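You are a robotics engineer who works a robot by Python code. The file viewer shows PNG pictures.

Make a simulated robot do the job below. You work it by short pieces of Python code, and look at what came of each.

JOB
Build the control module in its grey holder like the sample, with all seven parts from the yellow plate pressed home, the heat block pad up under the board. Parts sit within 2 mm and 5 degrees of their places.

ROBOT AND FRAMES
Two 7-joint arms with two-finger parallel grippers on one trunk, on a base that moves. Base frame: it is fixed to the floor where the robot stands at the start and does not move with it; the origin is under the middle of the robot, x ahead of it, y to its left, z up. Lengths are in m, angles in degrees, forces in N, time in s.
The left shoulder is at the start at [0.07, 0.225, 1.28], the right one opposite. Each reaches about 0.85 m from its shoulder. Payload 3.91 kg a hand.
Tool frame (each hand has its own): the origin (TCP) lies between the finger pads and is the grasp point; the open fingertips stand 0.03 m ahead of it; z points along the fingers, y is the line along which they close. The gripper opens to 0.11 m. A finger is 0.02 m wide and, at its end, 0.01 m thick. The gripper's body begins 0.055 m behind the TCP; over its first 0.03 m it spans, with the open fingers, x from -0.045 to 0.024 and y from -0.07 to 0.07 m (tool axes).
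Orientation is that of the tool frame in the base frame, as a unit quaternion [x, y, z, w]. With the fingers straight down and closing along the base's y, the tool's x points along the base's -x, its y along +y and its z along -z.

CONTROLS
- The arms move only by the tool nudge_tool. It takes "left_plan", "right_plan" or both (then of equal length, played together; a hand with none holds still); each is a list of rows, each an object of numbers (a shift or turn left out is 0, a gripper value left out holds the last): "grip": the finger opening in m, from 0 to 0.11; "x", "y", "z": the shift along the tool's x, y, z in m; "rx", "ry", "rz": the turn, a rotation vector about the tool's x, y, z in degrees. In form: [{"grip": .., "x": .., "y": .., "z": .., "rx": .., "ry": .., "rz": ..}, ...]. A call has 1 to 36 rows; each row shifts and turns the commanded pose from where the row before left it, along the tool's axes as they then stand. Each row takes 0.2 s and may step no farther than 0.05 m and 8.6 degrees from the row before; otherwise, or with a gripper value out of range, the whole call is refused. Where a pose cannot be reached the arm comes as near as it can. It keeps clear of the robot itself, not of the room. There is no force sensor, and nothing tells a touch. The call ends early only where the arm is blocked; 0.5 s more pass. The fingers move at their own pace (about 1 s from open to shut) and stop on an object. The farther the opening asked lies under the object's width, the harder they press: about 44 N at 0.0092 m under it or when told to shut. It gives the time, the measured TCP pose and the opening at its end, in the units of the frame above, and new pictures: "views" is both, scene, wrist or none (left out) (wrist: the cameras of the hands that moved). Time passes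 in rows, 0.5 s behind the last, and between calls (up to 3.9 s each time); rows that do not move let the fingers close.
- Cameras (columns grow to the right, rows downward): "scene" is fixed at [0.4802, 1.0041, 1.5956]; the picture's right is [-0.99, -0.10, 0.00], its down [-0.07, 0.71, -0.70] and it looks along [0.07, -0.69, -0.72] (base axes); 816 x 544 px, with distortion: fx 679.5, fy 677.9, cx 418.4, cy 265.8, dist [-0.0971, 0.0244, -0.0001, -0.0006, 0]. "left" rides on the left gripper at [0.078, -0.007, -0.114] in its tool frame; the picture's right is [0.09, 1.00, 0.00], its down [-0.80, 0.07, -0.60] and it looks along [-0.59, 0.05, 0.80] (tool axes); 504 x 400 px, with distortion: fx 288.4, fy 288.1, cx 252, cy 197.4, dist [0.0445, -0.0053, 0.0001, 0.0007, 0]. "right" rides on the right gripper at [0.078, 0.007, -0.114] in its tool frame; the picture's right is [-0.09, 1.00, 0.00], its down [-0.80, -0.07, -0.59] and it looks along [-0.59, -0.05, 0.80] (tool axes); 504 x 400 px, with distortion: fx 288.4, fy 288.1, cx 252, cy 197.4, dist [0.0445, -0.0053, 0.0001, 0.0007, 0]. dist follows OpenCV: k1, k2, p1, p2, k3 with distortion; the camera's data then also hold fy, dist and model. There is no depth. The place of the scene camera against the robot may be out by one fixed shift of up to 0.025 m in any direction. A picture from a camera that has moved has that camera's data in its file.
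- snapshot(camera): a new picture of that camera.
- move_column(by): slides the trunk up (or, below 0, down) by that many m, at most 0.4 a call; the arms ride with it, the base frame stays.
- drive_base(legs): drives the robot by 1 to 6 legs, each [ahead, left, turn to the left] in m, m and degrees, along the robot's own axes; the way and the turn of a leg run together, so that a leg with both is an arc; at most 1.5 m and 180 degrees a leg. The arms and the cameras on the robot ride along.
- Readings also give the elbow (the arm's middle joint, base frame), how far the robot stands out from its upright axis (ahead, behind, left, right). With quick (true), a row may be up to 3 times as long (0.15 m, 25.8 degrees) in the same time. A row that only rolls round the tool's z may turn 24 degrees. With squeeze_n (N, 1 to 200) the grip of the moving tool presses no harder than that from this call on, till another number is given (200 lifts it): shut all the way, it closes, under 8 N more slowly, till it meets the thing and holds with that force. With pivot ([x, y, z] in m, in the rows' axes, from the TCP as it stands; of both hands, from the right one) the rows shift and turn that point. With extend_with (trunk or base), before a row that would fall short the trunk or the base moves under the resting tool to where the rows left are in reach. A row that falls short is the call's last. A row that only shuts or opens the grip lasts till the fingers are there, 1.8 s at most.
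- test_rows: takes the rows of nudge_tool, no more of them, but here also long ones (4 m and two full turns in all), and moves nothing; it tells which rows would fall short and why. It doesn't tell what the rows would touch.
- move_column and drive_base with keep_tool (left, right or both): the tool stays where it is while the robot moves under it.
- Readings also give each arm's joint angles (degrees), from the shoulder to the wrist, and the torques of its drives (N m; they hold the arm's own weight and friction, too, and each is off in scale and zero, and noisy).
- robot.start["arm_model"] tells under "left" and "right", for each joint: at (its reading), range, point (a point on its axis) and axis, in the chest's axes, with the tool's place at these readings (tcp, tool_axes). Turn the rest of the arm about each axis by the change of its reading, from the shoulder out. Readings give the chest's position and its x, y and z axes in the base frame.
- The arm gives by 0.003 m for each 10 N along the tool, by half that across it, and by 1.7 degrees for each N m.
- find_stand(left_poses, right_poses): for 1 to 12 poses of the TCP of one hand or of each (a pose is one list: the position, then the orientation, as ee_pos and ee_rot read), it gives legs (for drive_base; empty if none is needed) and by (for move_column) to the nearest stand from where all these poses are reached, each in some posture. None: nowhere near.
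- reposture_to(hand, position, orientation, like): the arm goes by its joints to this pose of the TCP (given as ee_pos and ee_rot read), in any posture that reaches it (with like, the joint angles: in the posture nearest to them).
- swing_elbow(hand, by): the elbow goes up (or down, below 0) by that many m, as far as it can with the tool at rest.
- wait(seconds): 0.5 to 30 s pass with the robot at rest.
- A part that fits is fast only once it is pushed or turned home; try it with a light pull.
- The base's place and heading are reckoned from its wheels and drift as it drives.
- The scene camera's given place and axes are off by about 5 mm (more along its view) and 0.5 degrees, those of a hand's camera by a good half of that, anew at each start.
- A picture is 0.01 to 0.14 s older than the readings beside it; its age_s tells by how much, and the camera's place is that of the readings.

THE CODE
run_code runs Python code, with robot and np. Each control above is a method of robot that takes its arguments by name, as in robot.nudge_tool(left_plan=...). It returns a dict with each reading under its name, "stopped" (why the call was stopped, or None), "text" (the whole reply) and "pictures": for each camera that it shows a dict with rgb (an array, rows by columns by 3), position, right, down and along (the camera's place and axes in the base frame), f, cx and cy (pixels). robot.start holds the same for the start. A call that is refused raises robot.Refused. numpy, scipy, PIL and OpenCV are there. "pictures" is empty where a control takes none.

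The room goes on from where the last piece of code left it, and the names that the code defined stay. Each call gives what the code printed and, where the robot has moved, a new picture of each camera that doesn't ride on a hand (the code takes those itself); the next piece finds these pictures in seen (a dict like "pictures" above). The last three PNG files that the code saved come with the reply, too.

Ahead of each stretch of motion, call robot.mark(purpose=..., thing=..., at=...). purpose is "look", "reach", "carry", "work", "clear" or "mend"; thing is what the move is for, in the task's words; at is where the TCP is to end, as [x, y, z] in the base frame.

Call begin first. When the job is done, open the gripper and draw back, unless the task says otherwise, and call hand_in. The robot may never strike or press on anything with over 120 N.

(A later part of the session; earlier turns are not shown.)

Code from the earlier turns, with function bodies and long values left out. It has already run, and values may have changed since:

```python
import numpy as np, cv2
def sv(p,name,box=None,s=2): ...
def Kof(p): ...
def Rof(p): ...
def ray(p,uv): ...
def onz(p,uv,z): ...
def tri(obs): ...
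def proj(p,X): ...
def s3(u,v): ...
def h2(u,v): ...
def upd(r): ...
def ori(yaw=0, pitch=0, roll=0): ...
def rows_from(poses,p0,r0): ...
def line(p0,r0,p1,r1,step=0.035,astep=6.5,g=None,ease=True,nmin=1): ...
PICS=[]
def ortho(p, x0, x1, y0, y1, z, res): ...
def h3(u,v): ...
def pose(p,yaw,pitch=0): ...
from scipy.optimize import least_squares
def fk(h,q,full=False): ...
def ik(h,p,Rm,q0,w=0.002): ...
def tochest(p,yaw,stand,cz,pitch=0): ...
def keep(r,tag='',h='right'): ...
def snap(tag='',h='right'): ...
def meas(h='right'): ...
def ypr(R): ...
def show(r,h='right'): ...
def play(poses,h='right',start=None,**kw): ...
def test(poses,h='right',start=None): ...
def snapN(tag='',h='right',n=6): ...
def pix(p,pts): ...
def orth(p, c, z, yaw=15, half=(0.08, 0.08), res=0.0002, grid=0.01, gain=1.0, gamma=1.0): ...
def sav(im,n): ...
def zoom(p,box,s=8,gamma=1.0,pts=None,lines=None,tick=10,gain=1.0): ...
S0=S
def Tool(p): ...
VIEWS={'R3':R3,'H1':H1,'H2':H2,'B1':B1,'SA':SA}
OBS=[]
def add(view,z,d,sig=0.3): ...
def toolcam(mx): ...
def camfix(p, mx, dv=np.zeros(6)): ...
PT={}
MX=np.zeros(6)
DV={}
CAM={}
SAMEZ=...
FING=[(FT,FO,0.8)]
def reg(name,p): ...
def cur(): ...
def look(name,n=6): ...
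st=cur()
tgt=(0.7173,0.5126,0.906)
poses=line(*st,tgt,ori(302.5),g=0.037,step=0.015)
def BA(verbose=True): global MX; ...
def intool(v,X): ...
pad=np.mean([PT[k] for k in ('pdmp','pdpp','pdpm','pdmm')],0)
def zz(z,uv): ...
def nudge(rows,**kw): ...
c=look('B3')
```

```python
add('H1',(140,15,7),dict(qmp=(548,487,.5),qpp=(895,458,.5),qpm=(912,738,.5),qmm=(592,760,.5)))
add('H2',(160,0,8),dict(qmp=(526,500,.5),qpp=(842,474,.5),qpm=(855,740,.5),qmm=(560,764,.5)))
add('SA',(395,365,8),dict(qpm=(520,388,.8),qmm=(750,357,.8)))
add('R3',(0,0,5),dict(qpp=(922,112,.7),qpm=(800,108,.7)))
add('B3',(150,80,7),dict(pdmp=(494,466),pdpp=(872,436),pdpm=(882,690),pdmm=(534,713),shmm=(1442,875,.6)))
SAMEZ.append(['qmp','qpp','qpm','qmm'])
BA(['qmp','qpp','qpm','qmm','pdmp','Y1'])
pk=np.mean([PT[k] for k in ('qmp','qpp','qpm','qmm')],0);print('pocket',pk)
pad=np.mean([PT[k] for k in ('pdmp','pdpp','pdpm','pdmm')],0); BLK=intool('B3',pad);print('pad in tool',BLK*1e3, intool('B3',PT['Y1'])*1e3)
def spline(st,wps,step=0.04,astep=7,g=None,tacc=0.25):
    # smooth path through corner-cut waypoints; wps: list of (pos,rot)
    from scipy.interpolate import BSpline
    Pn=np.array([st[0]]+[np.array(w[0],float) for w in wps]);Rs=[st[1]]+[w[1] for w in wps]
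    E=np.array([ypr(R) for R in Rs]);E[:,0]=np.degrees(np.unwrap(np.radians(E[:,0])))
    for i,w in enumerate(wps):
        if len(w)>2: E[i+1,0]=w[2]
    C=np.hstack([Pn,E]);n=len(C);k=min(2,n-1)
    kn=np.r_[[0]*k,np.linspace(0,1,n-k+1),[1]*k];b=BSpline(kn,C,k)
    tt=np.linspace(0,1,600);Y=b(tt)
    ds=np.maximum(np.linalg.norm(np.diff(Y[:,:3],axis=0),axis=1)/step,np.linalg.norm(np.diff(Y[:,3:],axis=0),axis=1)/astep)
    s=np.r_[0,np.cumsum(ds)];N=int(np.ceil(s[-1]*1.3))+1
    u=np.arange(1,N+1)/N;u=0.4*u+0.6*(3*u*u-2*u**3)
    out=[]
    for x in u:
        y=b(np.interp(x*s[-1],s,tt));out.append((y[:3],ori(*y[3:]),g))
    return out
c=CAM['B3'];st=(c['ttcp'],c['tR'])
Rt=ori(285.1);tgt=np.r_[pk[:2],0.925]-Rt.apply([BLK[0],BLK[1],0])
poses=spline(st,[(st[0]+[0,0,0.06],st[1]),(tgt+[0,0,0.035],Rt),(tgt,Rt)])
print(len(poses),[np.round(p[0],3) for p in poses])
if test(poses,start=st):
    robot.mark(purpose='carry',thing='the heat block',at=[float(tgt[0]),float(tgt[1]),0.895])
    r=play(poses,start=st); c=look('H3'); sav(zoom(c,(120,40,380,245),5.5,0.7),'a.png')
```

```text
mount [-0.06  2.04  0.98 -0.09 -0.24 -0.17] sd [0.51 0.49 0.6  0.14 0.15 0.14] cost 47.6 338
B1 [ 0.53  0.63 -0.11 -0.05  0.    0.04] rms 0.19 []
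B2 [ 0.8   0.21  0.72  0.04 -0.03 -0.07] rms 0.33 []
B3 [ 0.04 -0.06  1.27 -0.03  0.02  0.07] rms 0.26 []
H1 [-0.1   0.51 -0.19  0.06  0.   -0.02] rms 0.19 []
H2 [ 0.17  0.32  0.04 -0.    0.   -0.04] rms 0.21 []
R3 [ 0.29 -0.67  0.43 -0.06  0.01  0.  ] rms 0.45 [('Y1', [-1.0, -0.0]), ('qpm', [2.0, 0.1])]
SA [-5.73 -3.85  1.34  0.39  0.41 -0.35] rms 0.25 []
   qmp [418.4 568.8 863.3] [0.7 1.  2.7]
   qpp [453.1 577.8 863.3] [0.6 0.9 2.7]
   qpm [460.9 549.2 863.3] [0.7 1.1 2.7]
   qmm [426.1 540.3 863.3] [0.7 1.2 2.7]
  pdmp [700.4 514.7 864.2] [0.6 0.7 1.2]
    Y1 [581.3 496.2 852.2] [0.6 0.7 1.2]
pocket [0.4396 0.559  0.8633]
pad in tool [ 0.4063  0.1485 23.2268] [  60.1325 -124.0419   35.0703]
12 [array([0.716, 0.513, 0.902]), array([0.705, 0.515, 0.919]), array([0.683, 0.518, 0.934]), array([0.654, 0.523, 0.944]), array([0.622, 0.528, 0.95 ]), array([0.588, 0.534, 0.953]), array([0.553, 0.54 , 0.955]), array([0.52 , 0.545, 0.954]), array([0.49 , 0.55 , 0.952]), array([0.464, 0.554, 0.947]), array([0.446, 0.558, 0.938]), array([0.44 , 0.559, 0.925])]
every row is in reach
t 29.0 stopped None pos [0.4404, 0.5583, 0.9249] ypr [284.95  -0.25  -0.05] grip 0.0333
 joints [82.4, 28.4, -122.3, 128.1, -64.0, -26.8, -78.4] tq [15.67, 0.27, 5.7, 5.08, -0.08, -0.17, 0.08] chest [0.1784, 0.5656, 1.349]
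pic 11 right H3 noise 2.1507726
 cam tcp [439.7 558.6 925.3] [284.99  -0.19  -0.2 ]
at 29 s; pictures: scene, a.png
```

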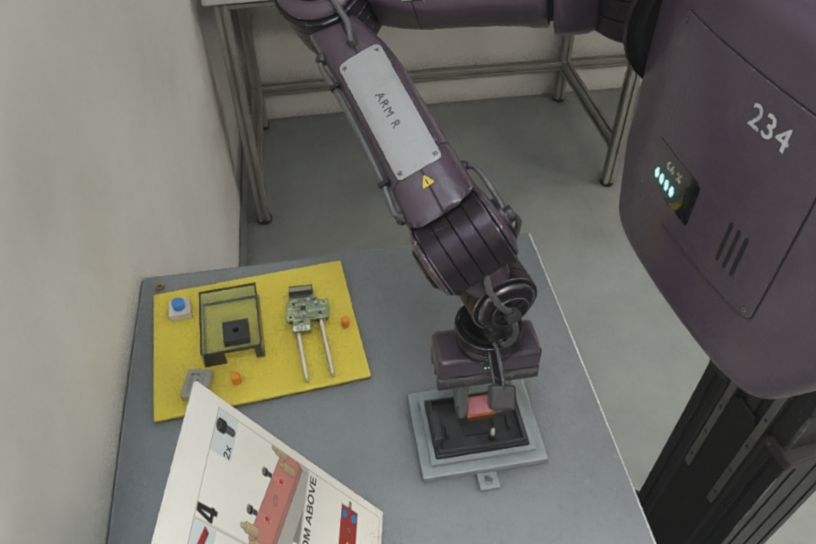

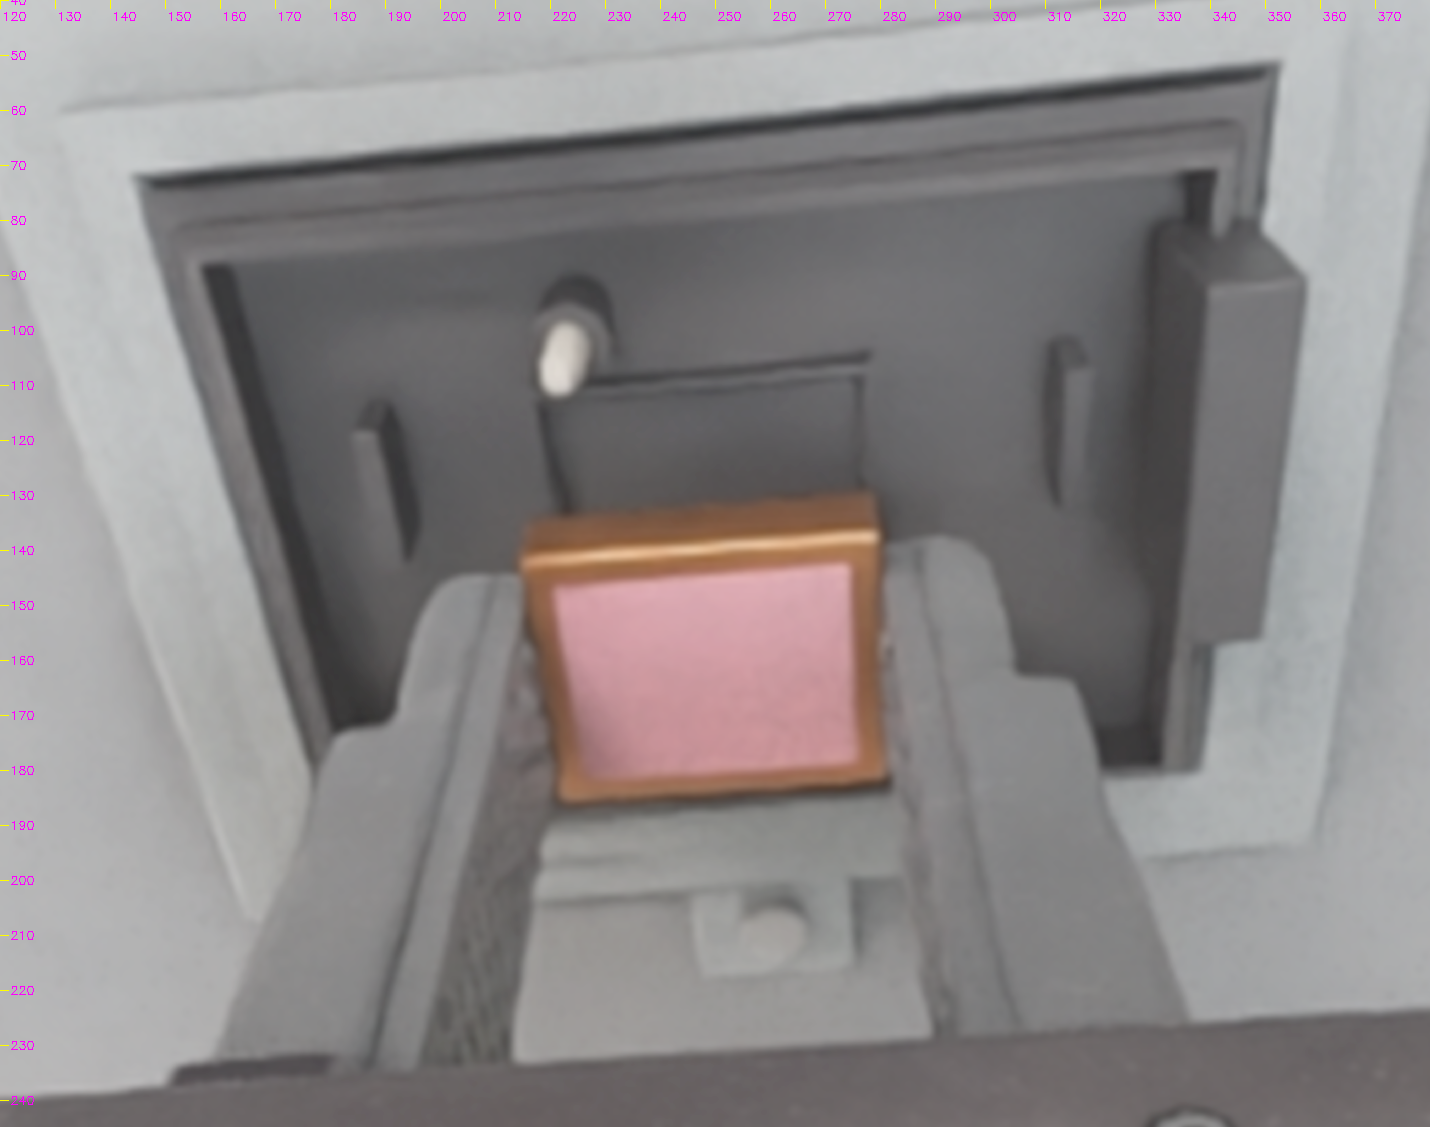

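```python
SB=snapN(h='scene',n=8)
sav(np.hstack([zoom(S0,(145,255,380,430),3.2),zoom(SB,(145,255,380,430),3.2)]),'a.png')
z0=PT['Y1'][2]
print('B1',onz(CAM['B1'],zz((30,15,6),(1230,870)),z0),onz(CAM['B1'],zz((30,15,6),(1308,870)),z0),onz(CAM['B1'],zz((240,15,6),(519,872)),z0))
print('B2',onz(CAM['B2'],zz((130,60,6),(671,764)),z0),onz(CAM['B2'],zz((130,60,6),(771,770)),z0),onz(CAM['B2'],zz((130,60,6),(1353,846)),z0))
print('B3',onz(CAM['B3'],zz((150,80,7),(612,845)),z0),onz(CAM['B3'],zz((150,80,7),(738,855)),z0))
sav(zoom(SB,(145,255,380,430),6),'b.png')
```

```text
B1 [0.7286 0.4487 0.8522] [0.7395 0.4526 0.8522] [0.8053 0.4759 0.8522]
B2 [0.7274 0.479  0.8522] [0.7381 0.4836 0.8522] [0.8049 0.5061 0.8522]
B3 [0.7271 0.4785 0.8522] [0.7379 0.4829 0.8522]
at 29 s; pictures: a.png, b.png
```

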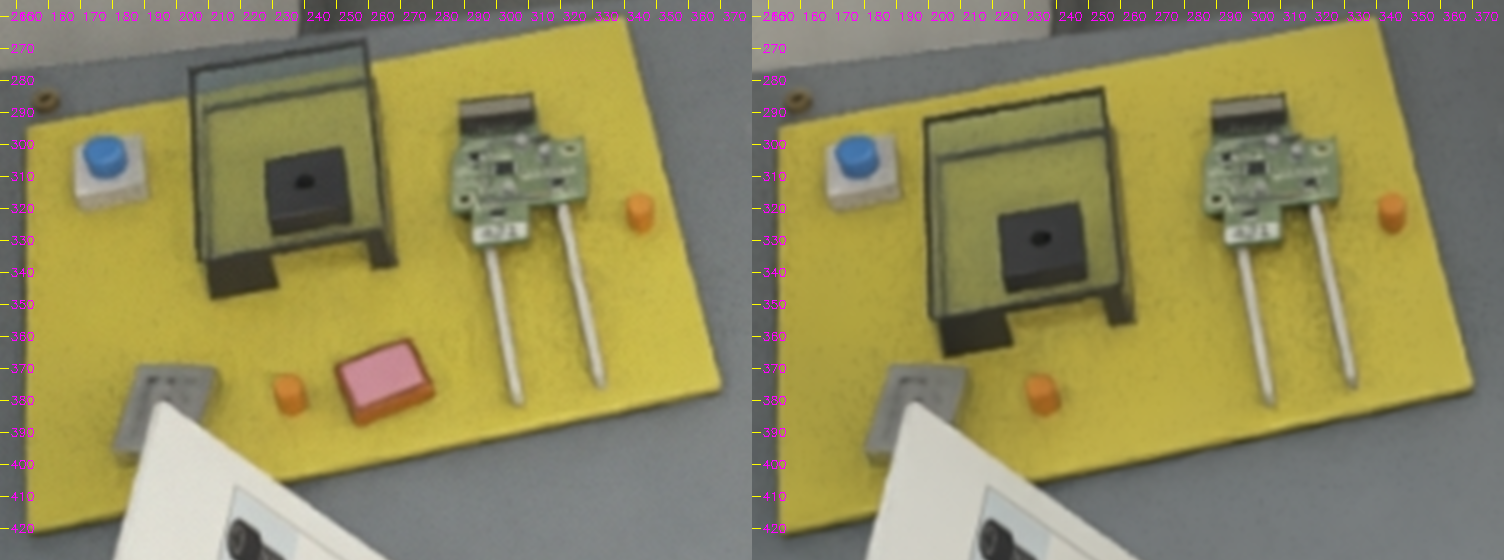

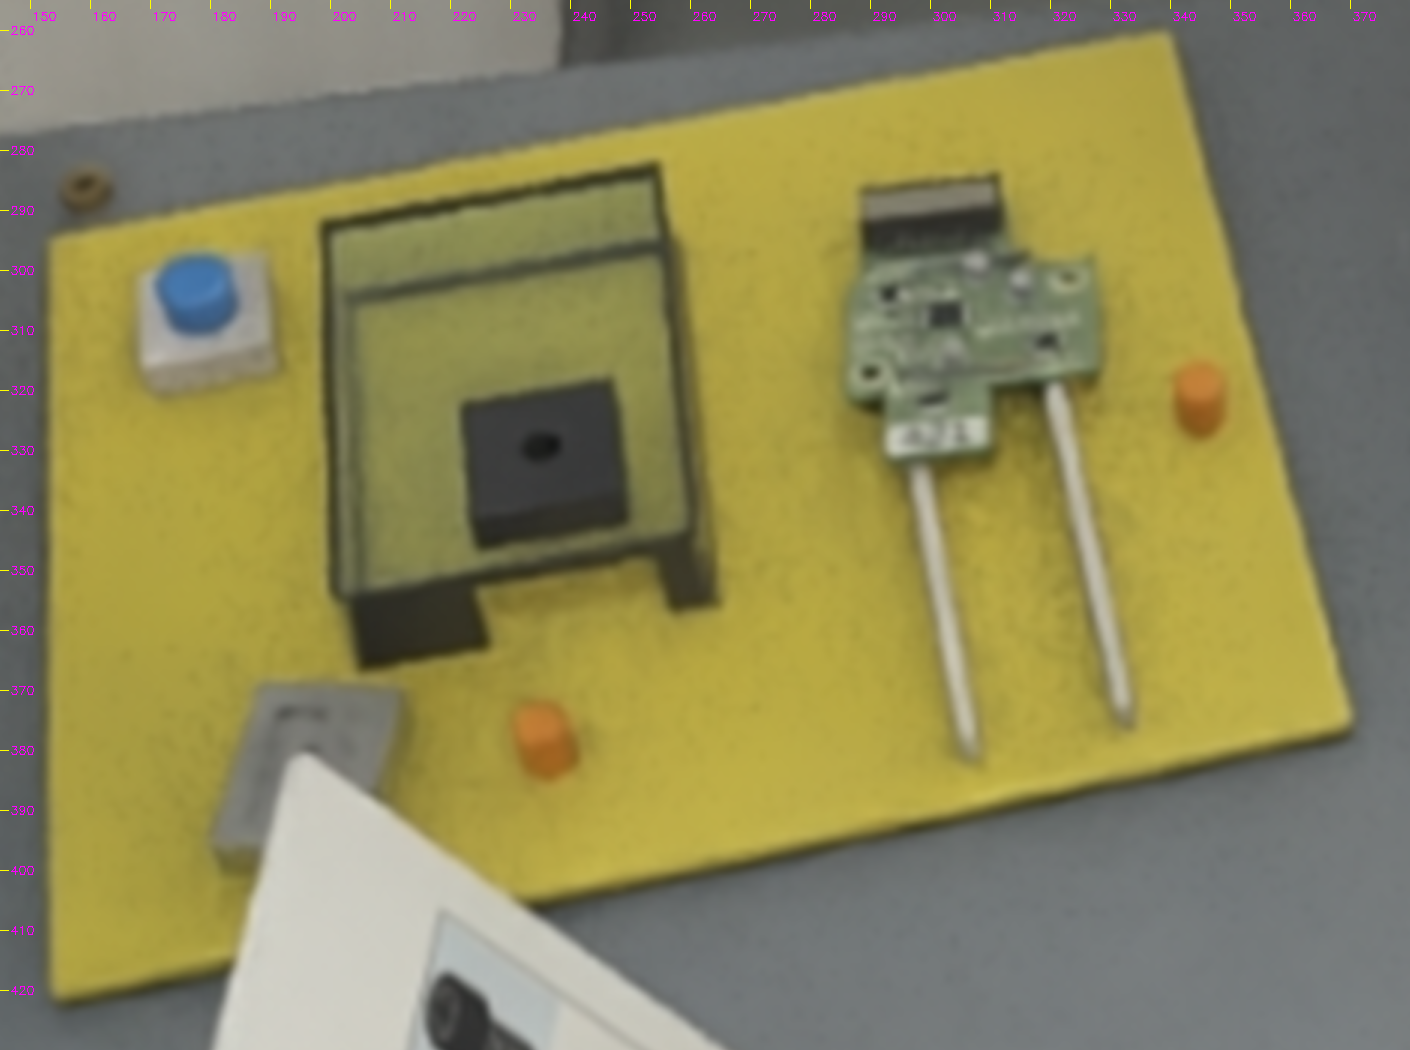

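```python
add('H3',(120,40,5.5),dict(Omp=(133,175),Opp=(1283,60),Opm=(1203,773,.6),pinA=(558,375),baseA=(570,338,.5),Kmp=(1208,286),Kpp=(1308,276),Kpm=(1262,640),qpp=(862,375,.5),Ppm=(1311,841,.5)))
BA(['qmp','qpp','qpm','qmm','pinA','pinB','baseA','Omp','Kpp'])
c=CAM['H3'];pk=np.mean([PT[k] for k in ('qmp','qpp','qpm','qmm')],0)
print('pocket in tool',intool(c,pk)*1e3,[np.round(intool(c,PT[k])*1e3,1) for k in ('qmp','qpp','qpm','qmm')],ypr(c['tR']))
def tl(uv,z):  # pixel -> tool frame point at tool height z (mm)
    return onz(toolcam(MX),uv,z*1e-3)*1e3
print([np.round(tl(zz((120,40,5.5),uv),23.2),1) for uv in [(554,588),(851,563),(859,761),(585,781)]])
print([np.round(tl(zz((120,40,5.5),uv),24),1) for uv in [(522,558),(880,533),(887,775),(561,801)]])
print([np.round(tl(zz((120,40,5.5),uv),34.5),1) for uv in [(527,520),(875,493)]])
```

```text
mount [-0.07  2.09  1.   -0.1  -0.26 -0.16] sd [0.5  0.48 0.6  0.14 0.15 0.13] cost 51.9 364
B1 [ 0.51  0.64 -0.11 -0.05  0.    0.03] rms 0.19 []
B2 [ 0.78  0.23  0.72  0.05 -0.03 -0.08] rms 0.33 []
B3 [ 0.01 -0.04  1.25 -0.03  0.02  0.07] rms 0.26 []
H1 [-0.21  0.63 -0.    0.08 -0.01 -0.04] rms 0.23 []
H2 [ 0.09  0.45  0.17  0.02 -0.   -0.06] rms 0.21 []
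H3 [ 0.52 -0.45 -0.43 -0.05  0.02  0.04] rms 0.16 []
R3 [ 0.28 -0.57  0.44 -0.05  0.01 -0.01] rms 0.47 [('Y1', [-1.0, -0.0]), ('qpm', [2.1, 0.1])]
SA [-5.71 -3.95  1.68  0.41  0.4  -0.36] rms 0.24 []
   qmp [418.4 569.2 864.3] [0.6 0.9 2.3]
   qpp [453.  578.1 864.3] [0.6 0.8 2.3]
   qpm [460.7 549.7 864.3] [0.6 1.  2.3]
   qmm [426.1 540.9 864.3] [0.6 1.1 2.3]
  pinA [421.2 579.1 883.9] [0.5 0.7 1.5]
  pinB [458.  541.  883.9] [0.5 0.8 1.5]
 baseA [421.1 578.5 870.6] [0.6 0.9 2.4]
   Omp [375.6 585.1 865.9] [0.6 0.7 1.3]
   Kpp [487.8 601.5 888. ] [0.6 0.6 1.4]
pocket in tool [ 1.2995 -0.0783 60.4967] [array([ 16.2, -18. ,  60.6]), array([15.8, 17.8, 60.5]), array([-13.7,  17.8,  60.4]), array([-13.1, -17.9,  60.5])] [285.0328  -0.1536  -0.2346]
[array([ 11.4, -13.8,  23.2]), array([11.5, 14.3, 23.2]), array([-10.5,  14.2,  23.2]), array([-10.6, -13.9,  23.2])]
[array([ 14.3, -16.4,  24. ]), array([13.9, 17.1, 24. ]), array([-13. ,  17.1,  24. ]), array([-13.3, -16.9,  24. ])]
[array([ 13.4, -17.2,  34.5]), array([13.3, 17.4, 34.5])]
at 29 s; pictures: none, as the robot has not moved
```

```python
r=nudge([dict(x=0.6,y=-0.3,z=4),dict(z=8),dict(z=7),dict(z=3.5)])
c=look('H4'); sav(zoom(c,(110,50,390,245),5.2,0.7),'a.png'); sav(zoom(c,(195,95,305,195),12,0.6),'b.png')
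```

```text
t 30.0 stopped None pos [0.4406, 0.5599, 0.9026] ypr [285.02  -0.18  -0.14] grip 0.0333
 joints [79.6, 27.4, -123.8, 124.3, -61.2, -28.9, -81.5] tq [15.16, 0.05, 5.76, 5.61, 0.13, -0.15, 0.05] chest [0.1781, 0.5655, 1.3489]
pic 12 right H4 noise 3.5448358
 cam tcp [438.2 560.7 902.3] [285.05  -0.09  -0.22]
at 30 s; pictures: scene, a.png, b.png
```

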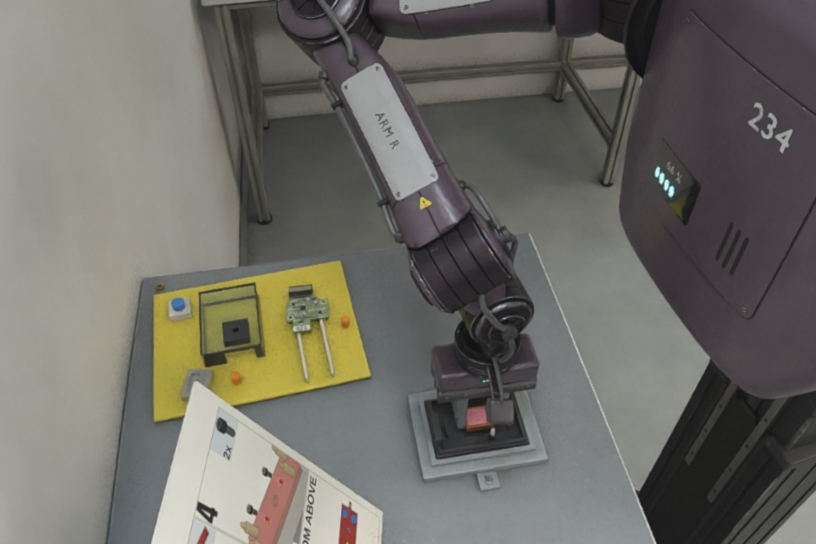

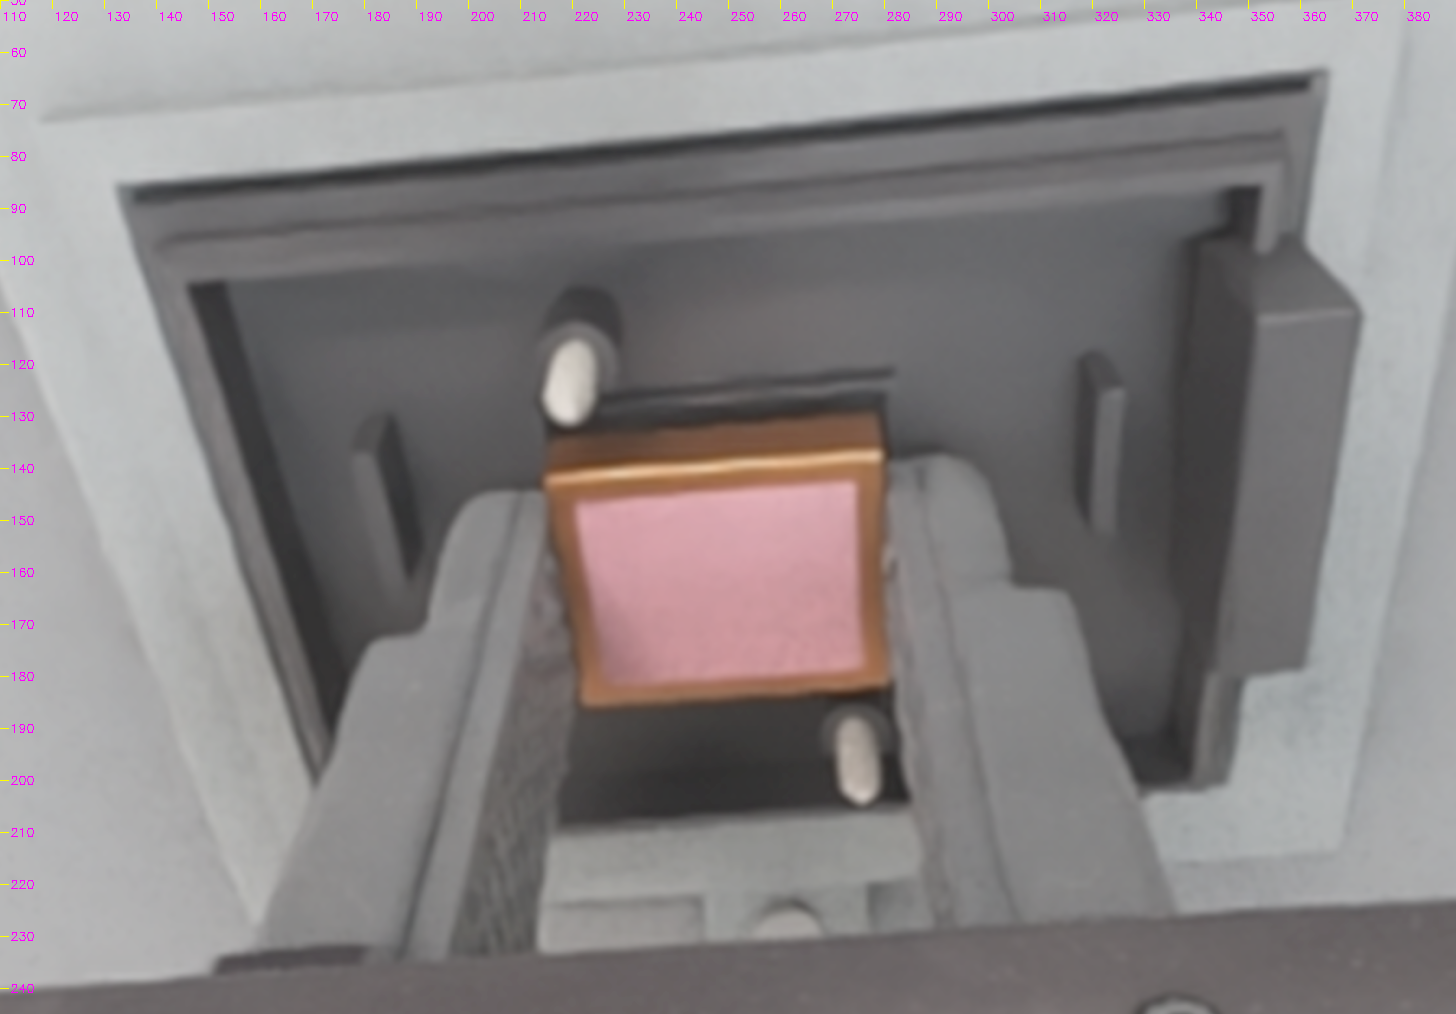

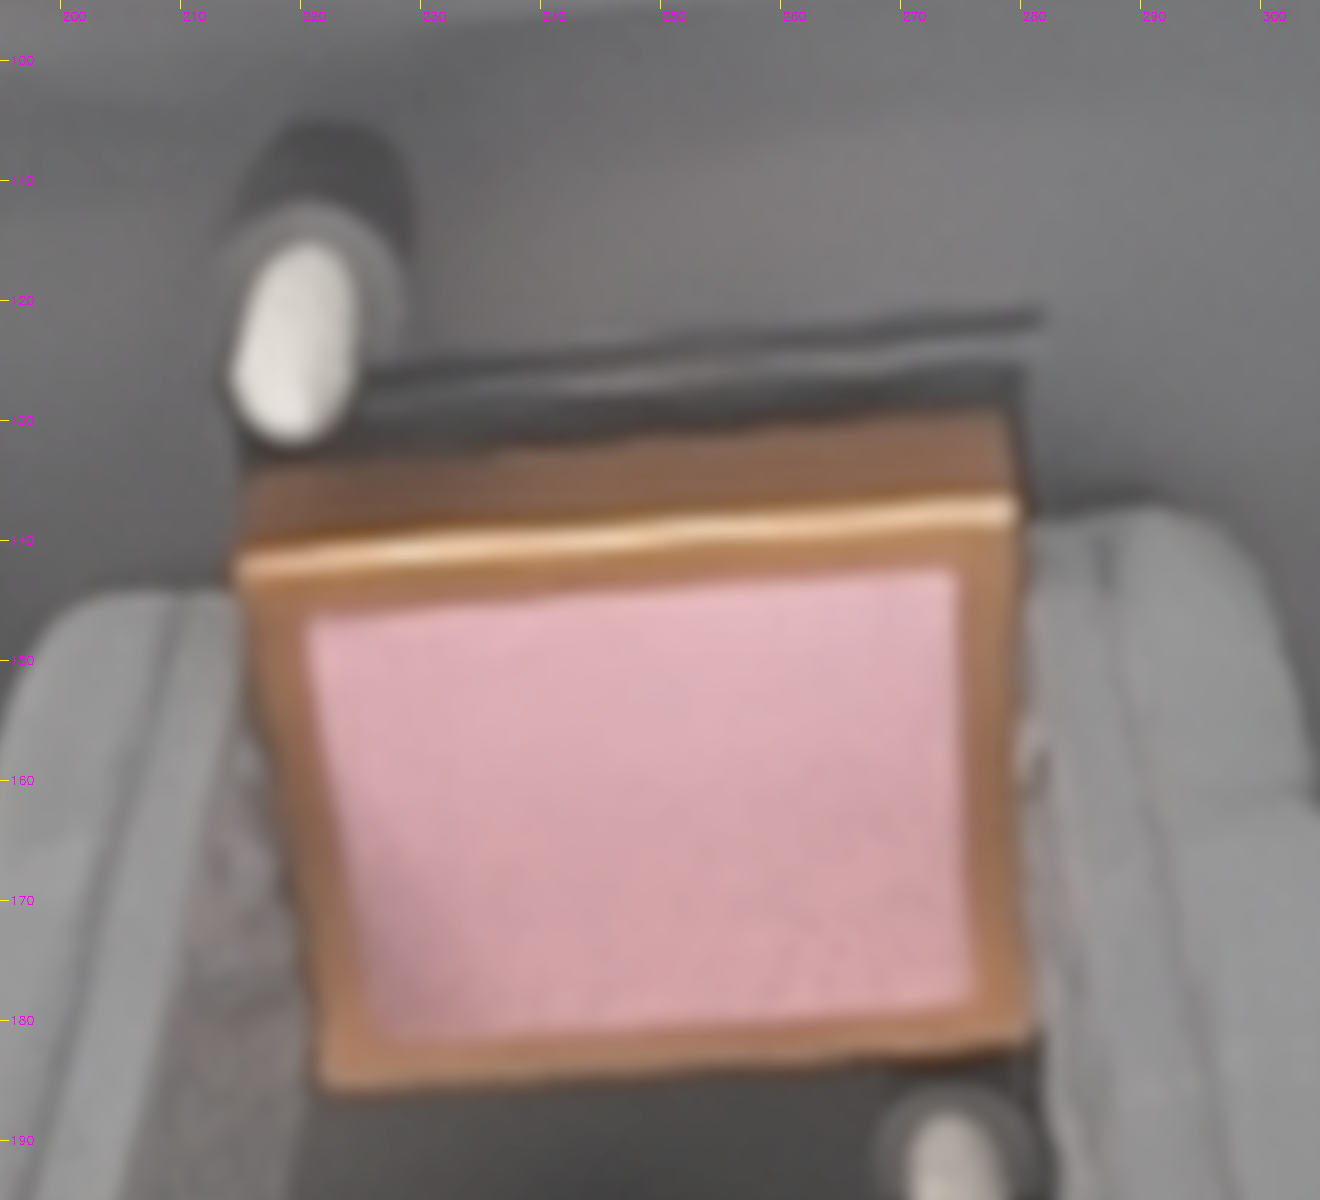

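```python
add('H4',(110,50,5.2),dict(Omp=(117,185),Opp=(1329,68),Opm=(1229,785,.6),Kmp=(1255,316),Kpp=(1363,310),Kpm=(1307,668),Ppm=(1342,849,.5),pinB=(861,785,.6)))
add('H4',(195,95,12),dict(pinA=(294,392,.6),baseA=(314,290,.3),baseB=(955,1160,.3),qpp=(1026,365,.4)))
BA(['qmp','qpp','qpm','qmm','pinA','pinB','baseA','baseB','Omp','Kpp'])
c=CAM['H4'];pk=np.mean([PT[k] for k in ('qmp','qpp','qpm','qmm')],0)
print('pocket in tool',intool(c,pk)*1e3,[np.round(intool(c,PT[k])*1e3,1) for k in ('qmp','qpp','qpm','qmm','baseA','baseB')],ypr(c['tR']),c['ttcp'])
for z in (37,38,39,40,41): print(z,tl(zz((195,95,12),(1026,365)),z),tl(zz((195,95,12),(1046,305)),z))
```

```text
mount [-0.14  2.18  1.02 -0.08 -0.29 -0.14] sd [0.49 0.47 0.6  0.14 0.15 0.13] cost 64.8 394
B1 [ 0.52  0.65 -0.12 -0.05  0.    0.03] rms 0.19 []
B2 [ 0.77  0.26  0.68  0.05 -0.03 -0.08] rms 0.33 []
B3 [-0.   -0.    1.21 -0.03  0.02  0.07] rms 0.26 []
H1 [-0.26  0.8  -0.06  0.09 -0.   -0.04] rms 0.27 []
H2 [ 0.05  0.52  0.11  0.04  0.   -0.07] rms 0.20 []
H3 [ 0.44 -0.33 -0.6  -0.03  0.03  0.04] rms 0.21 []
H4 [ 1.04 -0.79  0.41 -0.04 -0.01  0.02] rms 0.27 []
R3 [ 0.23 -0.44  0.49 -0.04  0.01 -0.01] rms 0.48 [('Y1', [-1.0, -0.0]), ('qpm', [2.2, 0.2])]
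SA [-4.61 -3.54  2.4   0.43  0.46 -0.43] rms 0.29 [('baseA', [-0.2, -1.0]), ('baseB', [0.2, -0.9])]
   qmp [418.4 569.7 865.3] [0.5 0.8 1.9]
   qpp [453.  578.6 865.3] [0.5 0.7 1.9]
   qpm [460.5 550.2 865.3] [0.5 0.9 1.9]
   qmm [426.  541.5 865.3] [0.5 0.9 1.9]
  pinA [421.2 579.4 883.8] [0.5 0.6 1.3]
  pinB [457.9 541.2 883.9] [0.5 0.7 1.3]
 baseA [421.3 580.  874.4] [0.5 0.8 1.9]
 baseB [457.8 541.1 874.5] [0.5 1.2 1.9]
   Omp [375.3 585.3 865.2] [0.6 0.6 1.2]
   Kpp [487.8 601.6 887.7] [0.5 0.5 1.2]
pocket in tool [-0.0116  0.356  37.4357] [array([ 14.8, -17.5,  37.5]), array([14.4, 18.2, 37.4]), array([-14.9,  18.1,  37.4]), array([-14.4, -17.5,  37.5]), array([ 24. , -12. ,  28.3]), array([-23. ,  13.2,  28.1])] [285.0622  -0.0454  -0.2169] [0.4393 0.5599 0.9027]
37 [14.545  18.3742 37.    ] [17.2845 19.345  37.    ]
38 [14.1229 18.4355 38.    ] [16.8806 19.4128 38.    ]
39 [13.7007 18.4968 39.    ] [16.4768 19.4806 39.    ]
40 [13.2785 18.5581 40.    ] [16.0729 19.5483 40.    ]
41 [12.8564 18.6194 41.    ] [15.669  19.6161 41.    ]
at 30 s; pictures: none, as the robot has not moved
```

```python
def gray(p): return cv2.cvtColor(p['rgb'],cv2.COLOR_RGB2GRAY).astype('f4')
def match(ref,new,X,w=6,sr=6):
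    # patch of the horizontal plane through X, from view ref into view new
    u0,v0=[float(a) for a in pix(new,np.array(X))]
    if not(w+sr+2<u0<504-w-sr-2 and w+sr+2<v0<400-w-sr-2): return None,0
    s=4;g=np.arange(-w*s,w*s+1)/s;U,V=np.meshgrid(u0+g,v0+g)
    n=cv2.undistortPoints(np.stack([U,V],-1).reshape(-1,1,2),Kof(new),np.array(new['dist'],float))[:,0]
    d=np.c_[n,np.ones(len(n))]@Rof(new).T;o=np.array(new['position']);W=o+d*((X[2]-o[2])/d[:,2])[:,None]
    ur,vr=pix(ref,W);T=cv2.remap(gray(ref),ur.reshape(U.shape).astype('f4'),vr.reshape(U.shape).astype('f4'),cv2.INTER_CUBIC)
    g2=np.arange(-(w+sr)*s,(w+sr)*s+1)/s;U2,V2=np.meshgrid(u0+g2,v0+g2)
    I=cv2.remap(gray(new),U2.astype('f4'),V2.astype('f4'),cv2.INTER_CUBIC)
    m=cv2.matchTemplate(I,T,cv2.TM_CCOEFF_NORMED);j,i=np.unravel_index(m.argmax(),m.shape)
    if not(0<i<m.shape[1]-1 and 0<j<m.shape[0]-1): return None,0
    dx=.5*(m[j,i-1]-m[j,i+1])/(m[j,i-1]-2*m[j,i]+m[j,i+1]);dy=.5*(m[j-1,i]-m[j+1,i])/(m[j-1,i]-2*m[j,i]+m[j+1,i])
    return np.array([u0+(i+dx)/s-sr,v0+(j+dy)/s-sr]),float(m.max())
def resect(name,Xs,Us,sig=0.2,rs=0.12,ts=1.5):
    p=VIEWS[name];Xs=np.array(Xs);Us=np.array(Us)
    def f(d): return np.r_[d[:3]/ts,d[3:]/rs,((np.array(pix(camfix(p,MX,d),Xs)).T-Us)/sig).ravel()]
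    s=least_squares(f,np.zeros(6),loss='soft_l1');c=camfix(p,MX,s.x);CAM[name]=c;DV[name]=s.x
    e=np.array(pix(c,Xs)).T-Us
    print(' %s tcp'%name,np.round(c['ttcp']*1e3,2),np.round(ypr(c['tR']),2),'n',len(Xs),'rms %.2f'%np.sqrt((e**2).mean()));return c
def track(ref,name,names,thr=0.93,**kw):
    Xs=[];Us=[];bad=[]
    for n in names:
        X=PT[n] if isinstance(n,str) else np.array(n)
        uv,q=match(CAM[ref],CAM[name],X,**kw)
        if uv is not None and q>thr: Xs.append(X);Us.append(uv)
        else: bad.append((n,round(q,2)))
    if bad: print(' unmatched',bad)
    return resect(name,Xs,Us)
HP=['Omp','Opp','Opm','Kmp','Kpp','Kpm','pinA','pinB','Ppm']
robot.mark(purpose='work',thing='the heat block',at=[0.4396,0.560,0.8975])
r=nudge([dict(x=-0.3,y=0.15,z=1),dict(z=2),dict(z=2),dict(z=2),dict(z=2)])
c=look('H5'); c=track('H4','H5',HP); sav(zoom(c,(195,95,305,195),12,0.6),'b.png')
```

```text
t 31.3 stopped None pos [0.44, 0.56, 0.8994] ypr [284.95  -0.32   0.04] grip 0.0333
 joints [79.1, 27.4, -124.1, 123.7, -60.5, -29.3, -82.3] tq [9.94, -0.09, 2.52, 1.61, 0.46, 0.07, 0.0] chest [0.1769, 0.5656, 1.3495]
pic 13 right H5 noise 2.3522303
 cam tcp [440.  559.4 899.7] [285.1   -0.08   0.  ]
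 unmatched [('Ppm', 0.89)]
 H5 tcp [439.58 560.23 899.11] [285.08  -0.11  -0.06] n 8 rms 0.17
at 31 s; pictures: scene, b.png
```

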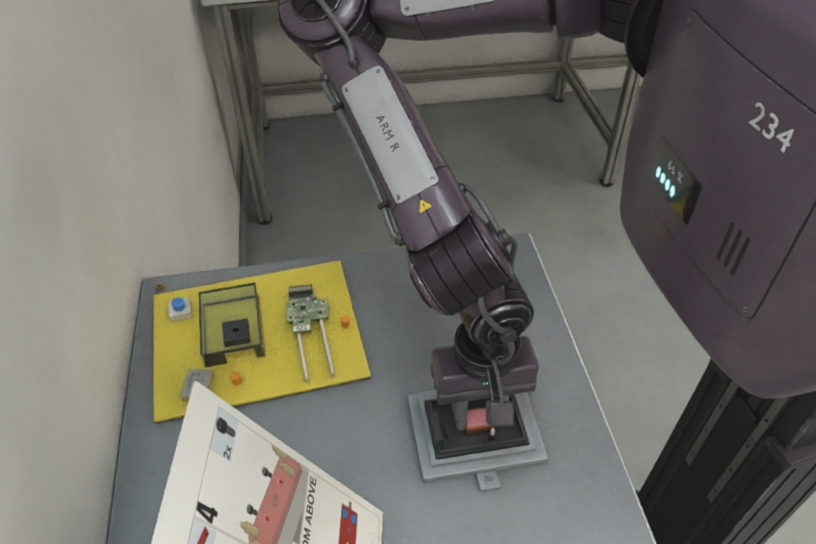

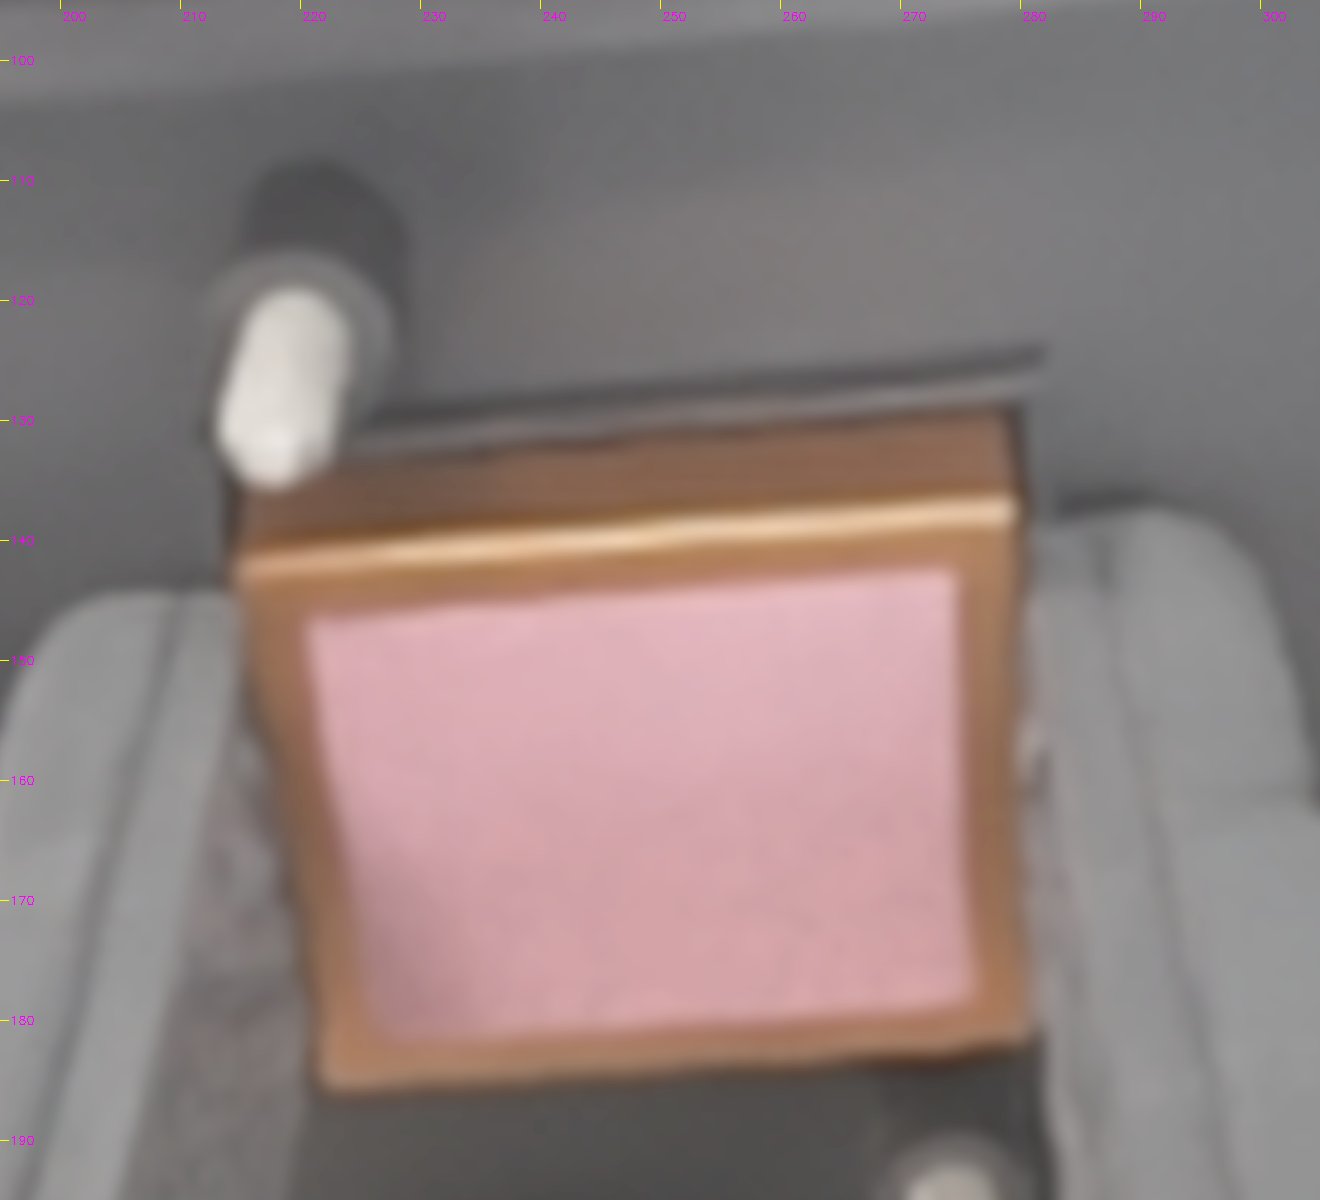

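```python
r=nudge([dict(z=2,grip=0),dict(z=2)],squeeze_n=45)
c=look('H6'); c=track('H5','H6',HP); sav(zoom(c,(195,95,305,195),12,0.6),'b.png')
```

```text
t 32.1 stopped None pos [0.4398, 0.56, 0.8992] ypr [285.11  -0.23   0.11] grip 0.0329
 joints [79.0, 27.4, -124.1, 123.5, -60.6, -29.3, -82.4] tq [8.78, 0.08, 0.87, -0.06, 0.74, -0.01, 0.07] chest [0.1764, 0.5646, 1.3487]
pic 14 right H6 noise 1.5304791
 cam tcp [438.9 560.2 898. ] [285.06  -0.14   0.08]
 H6 tcp [439.18 560.23 898.94] [285.1   -0.15   0.09] n 9 rms 0.10
at 32 s; pictures: scene, b.png
```

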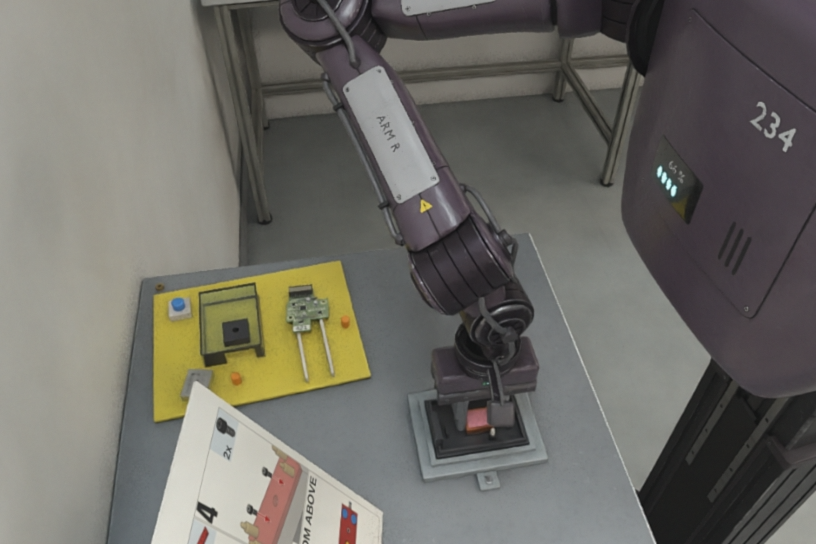

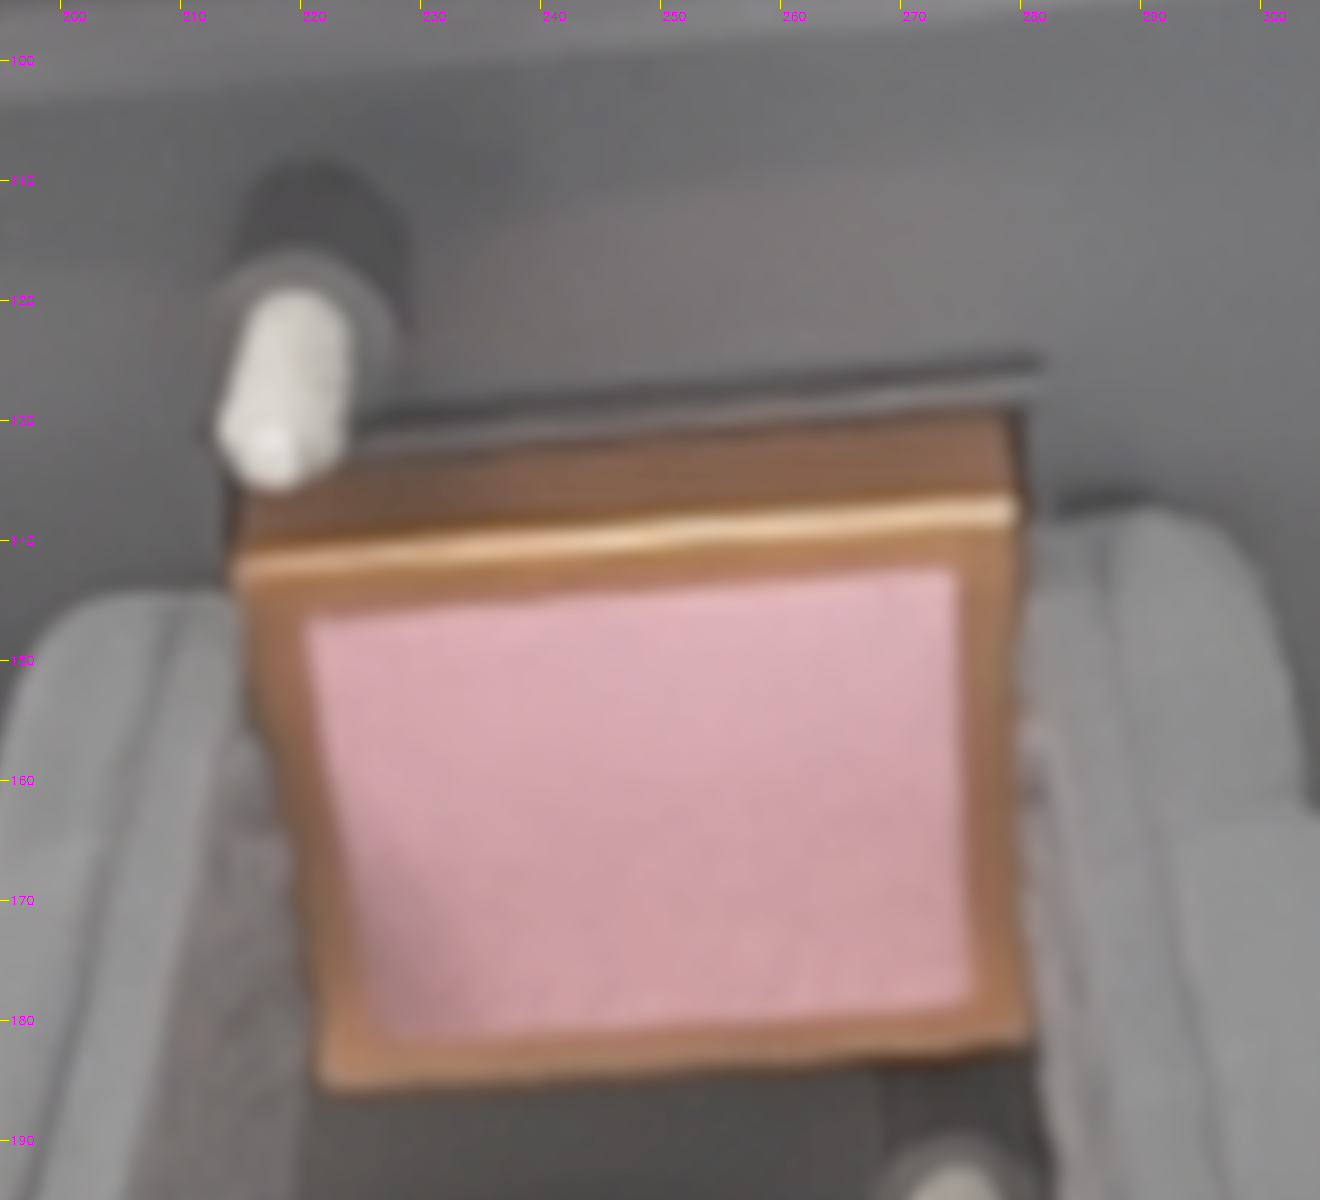

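```python
r=nudge([dict(z=-4),dict(z=-4),dict(z=-3.1)])
c=look('H7'); c=track('H6','H7',HP); sav(zoom(c,(195,95,305,195),12,0.6),'b.png')
```

```text
t 33.0 stopped None pos [0.4398, 0.5607, 0.8999] ypr [284.95  -0.16   0.02] grip 0.0329
 joints [80.0, 27.1, -124.8, 124.2, -60.2, -29.0, -81.5] tq [14.94, -0.17, 5.81, 5.05, -0.09, -0.05, 0.1] chest [0.1778, 0.5656, 1.3488]
pic 15 right H7 noise 2.4110055
 cam tcp [439.7 559.5 900.1] [284.89  -0.18  -0.03]
 unmatched [('Ppm', 0.91)]
 H7 tcp [439.03 559.63 900.03] [285.08  -0.14  -0.08] n 8 rms 0.16
at 33 s; pictures: scene, b.png
```

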